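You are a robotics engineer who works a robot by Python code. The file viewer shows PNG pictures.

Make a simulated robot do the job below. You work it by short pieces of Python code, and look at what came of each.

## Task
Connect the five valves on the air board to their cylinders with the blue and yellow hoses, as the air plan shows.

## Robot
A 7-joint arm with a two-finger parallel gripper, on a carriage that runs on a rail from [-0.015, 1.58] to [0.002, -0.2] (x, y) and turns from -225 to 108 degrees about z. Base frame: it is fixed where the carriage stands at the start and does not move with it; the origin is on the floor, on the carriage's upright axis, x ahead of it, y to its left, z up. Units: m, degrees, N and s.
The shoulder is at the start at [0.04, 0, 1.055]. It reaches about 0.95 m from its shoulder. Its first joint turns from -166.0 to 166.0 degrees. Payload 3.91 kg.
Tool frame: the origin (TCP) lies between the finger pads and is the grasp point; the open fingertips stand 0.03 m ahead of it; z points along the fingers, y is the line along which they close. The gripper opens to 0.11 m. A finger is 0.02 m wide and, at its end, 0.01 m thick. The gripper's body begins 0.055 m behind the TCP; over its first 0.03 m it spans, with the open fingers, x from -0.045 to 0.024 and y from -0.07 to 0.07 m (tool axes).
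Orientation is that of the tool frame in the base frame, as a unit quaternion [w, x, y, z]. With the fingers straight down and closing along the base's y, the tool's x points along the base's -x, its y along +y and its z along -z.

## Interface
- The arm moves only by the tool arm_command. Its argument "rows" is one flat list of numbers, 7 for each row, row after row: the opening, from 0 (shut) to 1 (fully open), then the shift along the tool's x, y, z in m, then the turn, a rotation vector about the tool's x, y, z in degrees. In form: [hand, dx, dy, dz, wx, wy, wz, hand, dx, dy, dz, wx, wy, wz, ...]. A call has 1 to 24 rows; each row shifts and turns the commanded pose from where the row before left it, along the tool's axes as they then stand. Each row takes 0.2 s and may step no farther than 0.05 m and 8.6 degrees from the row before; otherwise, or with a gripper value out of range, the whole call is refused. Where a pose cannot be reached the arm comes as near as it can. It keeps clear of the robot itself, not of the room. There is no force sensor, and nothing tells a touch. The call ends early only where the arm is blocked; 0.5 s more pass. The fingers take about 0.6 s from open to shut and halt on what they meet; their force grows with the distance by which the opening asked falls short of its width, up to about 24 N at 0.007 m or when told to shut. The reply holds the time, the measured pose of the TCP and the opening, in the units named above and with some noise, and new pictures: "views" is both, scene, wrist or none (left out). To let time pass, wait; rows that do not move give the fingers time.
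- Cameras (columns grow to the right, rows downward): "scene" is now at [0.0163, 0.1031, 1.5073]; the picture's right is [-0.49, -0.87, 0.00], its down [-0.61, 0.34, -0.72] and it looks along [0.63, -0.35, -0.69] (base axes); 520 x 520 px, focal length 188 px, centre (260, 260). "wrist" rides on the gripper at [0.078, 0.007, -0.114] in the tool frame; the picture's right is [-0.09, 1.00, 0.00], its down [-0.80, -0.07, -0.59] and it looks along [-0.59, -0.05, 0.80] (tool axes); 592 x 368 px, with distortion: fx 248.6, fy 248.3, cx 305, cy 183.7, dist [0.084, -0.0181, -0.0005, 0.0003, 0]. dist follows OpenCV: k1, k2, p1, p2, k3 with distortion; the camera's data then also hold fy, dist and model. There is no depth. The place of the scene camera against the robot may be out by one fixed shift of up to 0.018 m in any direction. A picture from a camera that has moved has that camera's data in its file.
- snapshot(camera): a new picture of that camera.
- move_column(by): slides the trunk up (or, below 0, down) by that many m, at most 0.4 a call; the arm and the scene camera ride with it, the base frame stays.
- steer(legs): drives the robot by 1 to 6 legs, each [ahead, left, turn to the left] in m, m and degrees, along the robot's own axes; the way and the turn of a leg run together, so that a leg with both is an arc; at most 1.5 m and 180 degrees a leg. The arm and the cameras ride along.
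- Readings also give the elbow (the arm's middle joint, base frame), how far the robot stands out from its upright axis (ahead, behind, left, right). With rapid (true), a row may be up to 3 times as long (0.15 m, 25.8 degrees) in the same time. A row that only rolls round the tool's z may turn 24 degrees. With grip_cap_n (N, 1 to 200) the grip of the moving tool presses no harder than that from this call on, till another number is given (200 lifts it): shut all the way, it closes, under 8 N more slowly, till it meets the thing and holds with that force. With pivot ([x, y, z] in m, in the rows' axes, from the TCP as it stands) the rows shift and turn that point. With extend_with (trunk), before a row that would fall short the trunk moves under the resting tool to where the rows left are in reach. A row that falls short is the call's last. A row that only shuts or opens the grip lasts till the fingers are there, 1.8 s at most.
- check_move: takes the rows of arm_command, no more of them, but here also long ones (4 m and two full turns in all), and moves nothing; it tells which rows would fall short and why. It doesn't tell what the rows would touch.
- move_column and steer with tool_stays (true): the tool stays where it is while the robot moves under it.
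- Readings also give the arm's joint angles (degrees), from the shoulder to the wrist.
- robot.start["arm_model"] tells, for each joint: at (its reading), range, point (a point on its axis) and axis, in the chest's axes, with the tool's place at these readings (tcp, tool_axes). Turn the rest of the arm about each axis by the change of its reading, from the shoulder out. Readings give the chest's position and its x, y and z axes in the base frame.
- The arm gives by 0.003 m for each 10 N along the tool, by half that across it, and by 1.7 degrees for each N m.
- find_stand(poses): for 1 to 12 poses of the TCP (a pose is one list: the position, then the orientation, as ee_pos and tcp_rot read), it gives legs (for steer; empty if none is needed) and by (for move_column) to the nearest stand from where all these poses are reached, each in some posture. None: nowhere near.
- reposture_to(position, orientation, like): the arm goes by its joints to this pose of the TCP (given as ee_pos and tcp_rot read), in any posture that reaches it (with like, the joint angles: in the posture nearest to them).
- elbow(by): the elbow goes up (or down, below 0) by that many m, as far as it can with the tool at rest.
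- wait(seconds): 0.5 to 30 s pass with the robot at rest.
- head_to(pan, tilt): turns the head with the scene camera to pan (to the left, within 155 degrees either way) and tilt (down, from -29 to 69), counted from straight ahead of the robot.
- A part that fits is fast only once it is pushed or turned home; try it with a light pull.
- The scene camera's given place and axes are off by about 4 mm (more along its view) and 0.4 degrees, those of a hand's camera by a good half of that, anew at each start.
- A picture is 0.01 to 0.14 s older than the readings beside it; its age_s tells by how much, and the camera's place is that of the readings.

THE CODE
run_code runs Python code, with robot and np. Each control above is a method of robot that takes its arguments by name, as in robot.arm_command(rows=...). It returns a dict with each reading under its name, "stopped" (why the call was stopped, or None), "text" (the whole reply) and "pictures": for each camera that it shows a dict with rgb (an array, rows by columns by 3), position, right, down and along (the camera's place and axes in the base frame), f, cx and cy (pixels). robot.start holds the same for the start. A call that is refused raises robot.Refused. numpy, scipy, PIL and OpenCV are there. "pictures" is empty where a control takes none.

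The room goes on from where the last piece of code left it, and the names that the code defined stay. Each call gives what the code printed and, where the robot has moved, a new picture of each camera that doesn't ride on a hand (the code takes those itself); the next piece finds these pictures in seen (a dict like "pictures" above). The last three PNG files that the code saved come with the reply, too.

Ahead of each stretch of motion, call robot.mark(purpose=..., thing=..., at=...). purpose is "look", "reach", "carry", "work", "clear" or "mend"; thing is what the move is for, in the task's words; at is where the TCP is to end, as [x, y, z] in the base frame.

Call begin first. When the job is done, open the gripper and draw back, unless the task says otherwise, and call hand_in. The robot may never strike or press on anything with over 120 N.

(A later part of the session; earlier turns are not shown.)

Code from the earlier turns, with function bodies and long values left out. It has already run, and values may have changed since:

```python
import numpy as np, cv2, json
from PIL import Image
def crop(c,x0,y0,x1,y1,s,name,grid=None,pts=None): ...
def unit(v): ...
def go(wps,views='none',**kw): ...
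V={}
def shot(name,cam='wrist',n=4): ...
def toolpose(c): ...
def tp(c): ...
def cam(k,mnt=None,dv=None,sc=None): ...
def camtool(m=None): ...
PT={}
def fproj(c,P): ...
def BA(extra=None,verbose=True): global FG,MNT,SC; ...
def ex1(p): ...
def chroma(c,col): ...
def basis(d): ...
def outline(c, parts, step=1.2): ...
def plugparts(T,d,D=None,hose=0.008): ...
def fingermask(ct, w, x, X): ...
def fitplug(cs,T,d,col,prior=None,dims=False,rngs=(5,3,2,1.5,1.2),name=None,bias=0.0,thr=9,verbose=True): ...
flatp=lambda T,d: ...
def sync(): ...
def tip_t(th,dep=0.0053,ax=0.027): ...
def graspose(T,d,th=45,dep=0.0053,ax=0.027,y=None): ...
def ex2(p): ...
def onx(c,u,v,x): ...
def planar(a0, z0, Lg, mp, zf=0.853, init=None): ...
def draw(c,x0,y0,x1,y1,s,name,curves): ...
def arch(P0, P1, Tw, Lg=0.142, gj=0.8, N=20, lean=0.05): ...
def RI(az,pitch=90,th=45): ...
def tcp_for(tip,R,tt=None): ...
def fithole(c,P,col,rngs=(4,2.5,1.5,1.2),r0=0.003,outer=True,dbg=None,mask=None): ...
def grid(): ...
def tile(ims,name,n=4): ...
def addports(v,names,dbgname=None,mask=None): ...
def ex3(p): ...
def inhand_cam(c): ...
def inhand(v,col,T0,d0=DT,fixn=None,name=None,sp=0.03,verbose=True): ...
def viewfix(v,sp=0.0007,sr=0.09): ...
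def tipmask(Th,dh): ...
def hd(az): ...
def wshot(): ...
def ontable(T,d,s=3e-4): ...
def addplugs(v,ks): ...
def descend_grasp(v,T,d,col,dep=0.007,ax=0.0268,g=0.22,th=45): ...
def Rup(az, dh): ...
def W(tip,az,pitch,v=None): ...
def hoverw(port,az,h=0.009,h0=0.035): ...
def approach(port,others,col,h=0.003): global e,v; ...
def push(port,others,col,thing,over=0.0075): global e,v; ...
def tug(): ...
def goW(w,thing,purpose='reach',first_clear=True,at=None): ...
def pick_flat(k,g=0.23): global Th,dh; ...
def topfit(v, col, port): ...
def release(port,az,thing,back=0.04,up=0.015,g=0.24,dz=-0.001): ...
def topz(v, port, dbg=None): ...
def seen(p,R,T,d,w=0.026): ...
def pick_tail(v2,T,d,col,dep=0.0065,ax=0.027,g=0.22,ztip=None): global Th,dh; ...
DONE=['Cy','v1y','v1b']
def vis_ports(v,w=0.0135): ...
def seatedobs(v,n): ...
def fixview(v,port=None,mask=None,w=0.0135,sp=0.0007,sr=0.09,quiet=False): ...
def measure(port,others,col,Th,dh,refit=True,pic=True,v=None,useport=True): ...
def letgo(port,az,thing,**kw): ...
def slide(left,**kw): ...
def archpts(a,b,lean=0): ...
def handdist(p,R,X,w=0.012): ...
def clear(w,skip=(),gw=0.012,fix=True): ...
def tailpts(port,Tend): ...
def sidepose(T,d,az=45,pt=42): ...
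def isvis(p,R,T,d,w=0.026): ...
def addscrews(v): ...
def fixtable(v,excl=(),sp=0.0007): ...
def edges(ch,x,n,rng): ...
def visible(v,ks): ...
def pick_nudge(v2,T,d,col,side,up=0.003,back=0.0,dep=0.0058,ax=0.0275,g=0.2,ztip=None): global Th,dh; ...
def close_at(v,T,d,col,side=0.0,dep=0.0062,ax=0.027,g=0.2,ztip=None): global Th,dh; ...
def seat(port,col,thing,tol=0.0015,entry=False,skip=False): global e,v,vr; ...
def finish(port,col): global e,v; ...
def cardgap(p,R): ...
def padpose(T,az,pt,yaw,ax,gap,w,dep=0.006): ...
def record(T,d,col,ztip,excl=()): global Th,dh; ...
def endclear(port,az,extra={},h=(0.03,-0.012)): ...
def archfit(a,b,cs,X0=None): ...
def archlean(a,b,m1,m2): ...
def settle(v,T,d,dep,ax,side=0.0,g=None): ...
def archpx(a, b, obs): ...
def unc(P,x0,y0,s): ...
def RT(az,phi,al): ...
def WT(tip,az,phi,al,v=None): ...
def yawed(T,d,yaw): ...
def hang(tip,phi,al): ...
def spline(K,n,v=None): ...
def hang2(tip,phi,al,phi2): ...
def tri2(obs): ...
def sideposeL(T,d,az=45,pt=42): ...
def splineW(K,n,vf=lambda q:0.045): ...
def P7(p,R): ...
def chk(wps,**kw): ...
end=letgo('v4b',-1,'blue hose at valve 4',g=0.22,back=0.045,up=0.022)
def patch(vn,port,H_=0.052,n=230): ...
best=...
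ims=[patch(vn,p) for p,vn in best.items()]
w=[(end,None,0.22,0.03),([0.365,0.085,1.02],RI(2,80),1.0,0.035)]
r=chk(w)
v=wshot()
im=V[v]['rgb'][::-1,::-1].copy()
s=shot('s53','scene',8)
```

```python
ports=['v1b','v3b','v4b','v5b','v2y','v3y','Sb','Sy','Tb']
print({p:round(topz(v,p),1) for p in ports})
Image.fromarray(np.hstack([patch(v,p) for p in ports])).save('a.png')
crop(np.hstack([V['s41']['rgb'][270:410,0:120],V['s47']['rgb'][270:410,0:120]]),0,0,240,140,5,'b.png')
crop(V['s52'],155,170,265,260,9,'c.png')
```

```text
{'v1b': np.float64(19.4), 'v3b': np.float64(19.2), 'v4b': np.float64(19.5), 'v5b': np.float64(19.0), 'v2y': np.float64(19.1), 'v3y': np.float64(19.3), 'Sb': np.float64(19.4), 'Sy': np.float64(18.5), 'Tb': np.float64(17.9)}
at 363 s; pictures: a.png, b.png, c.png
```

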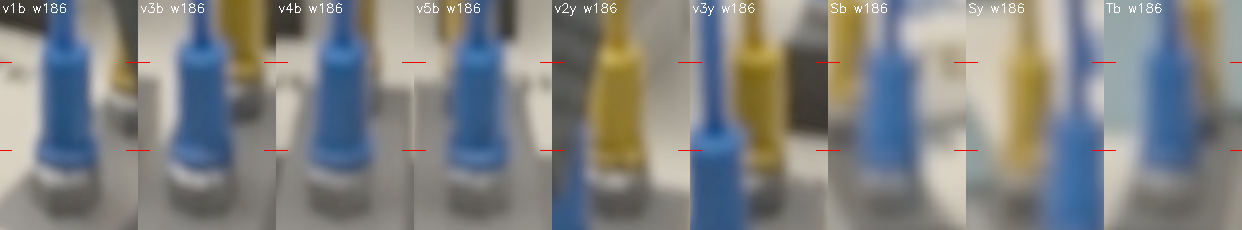

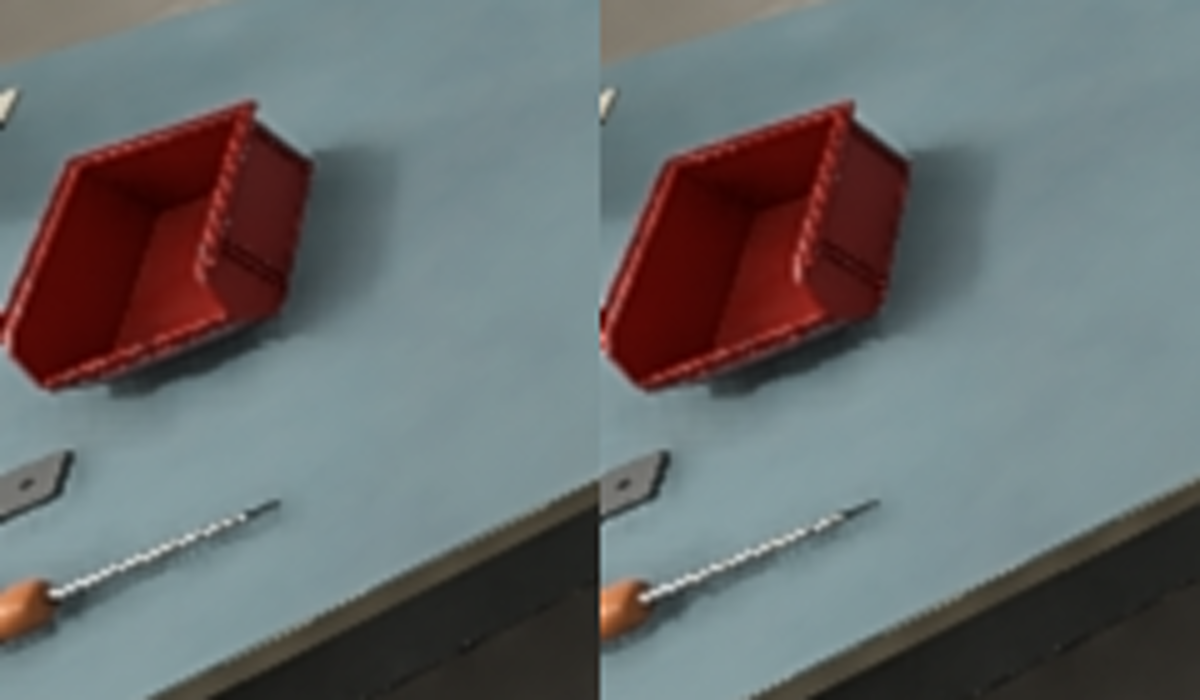

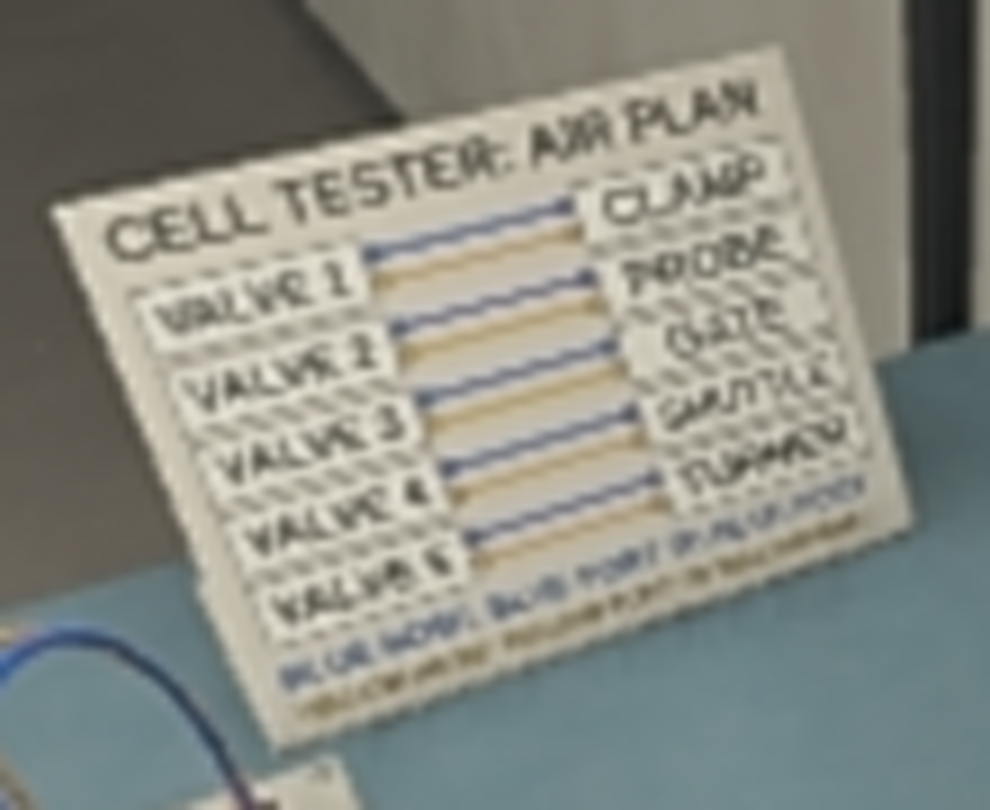

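Request:
hand_in()

```text
Handed in.
```

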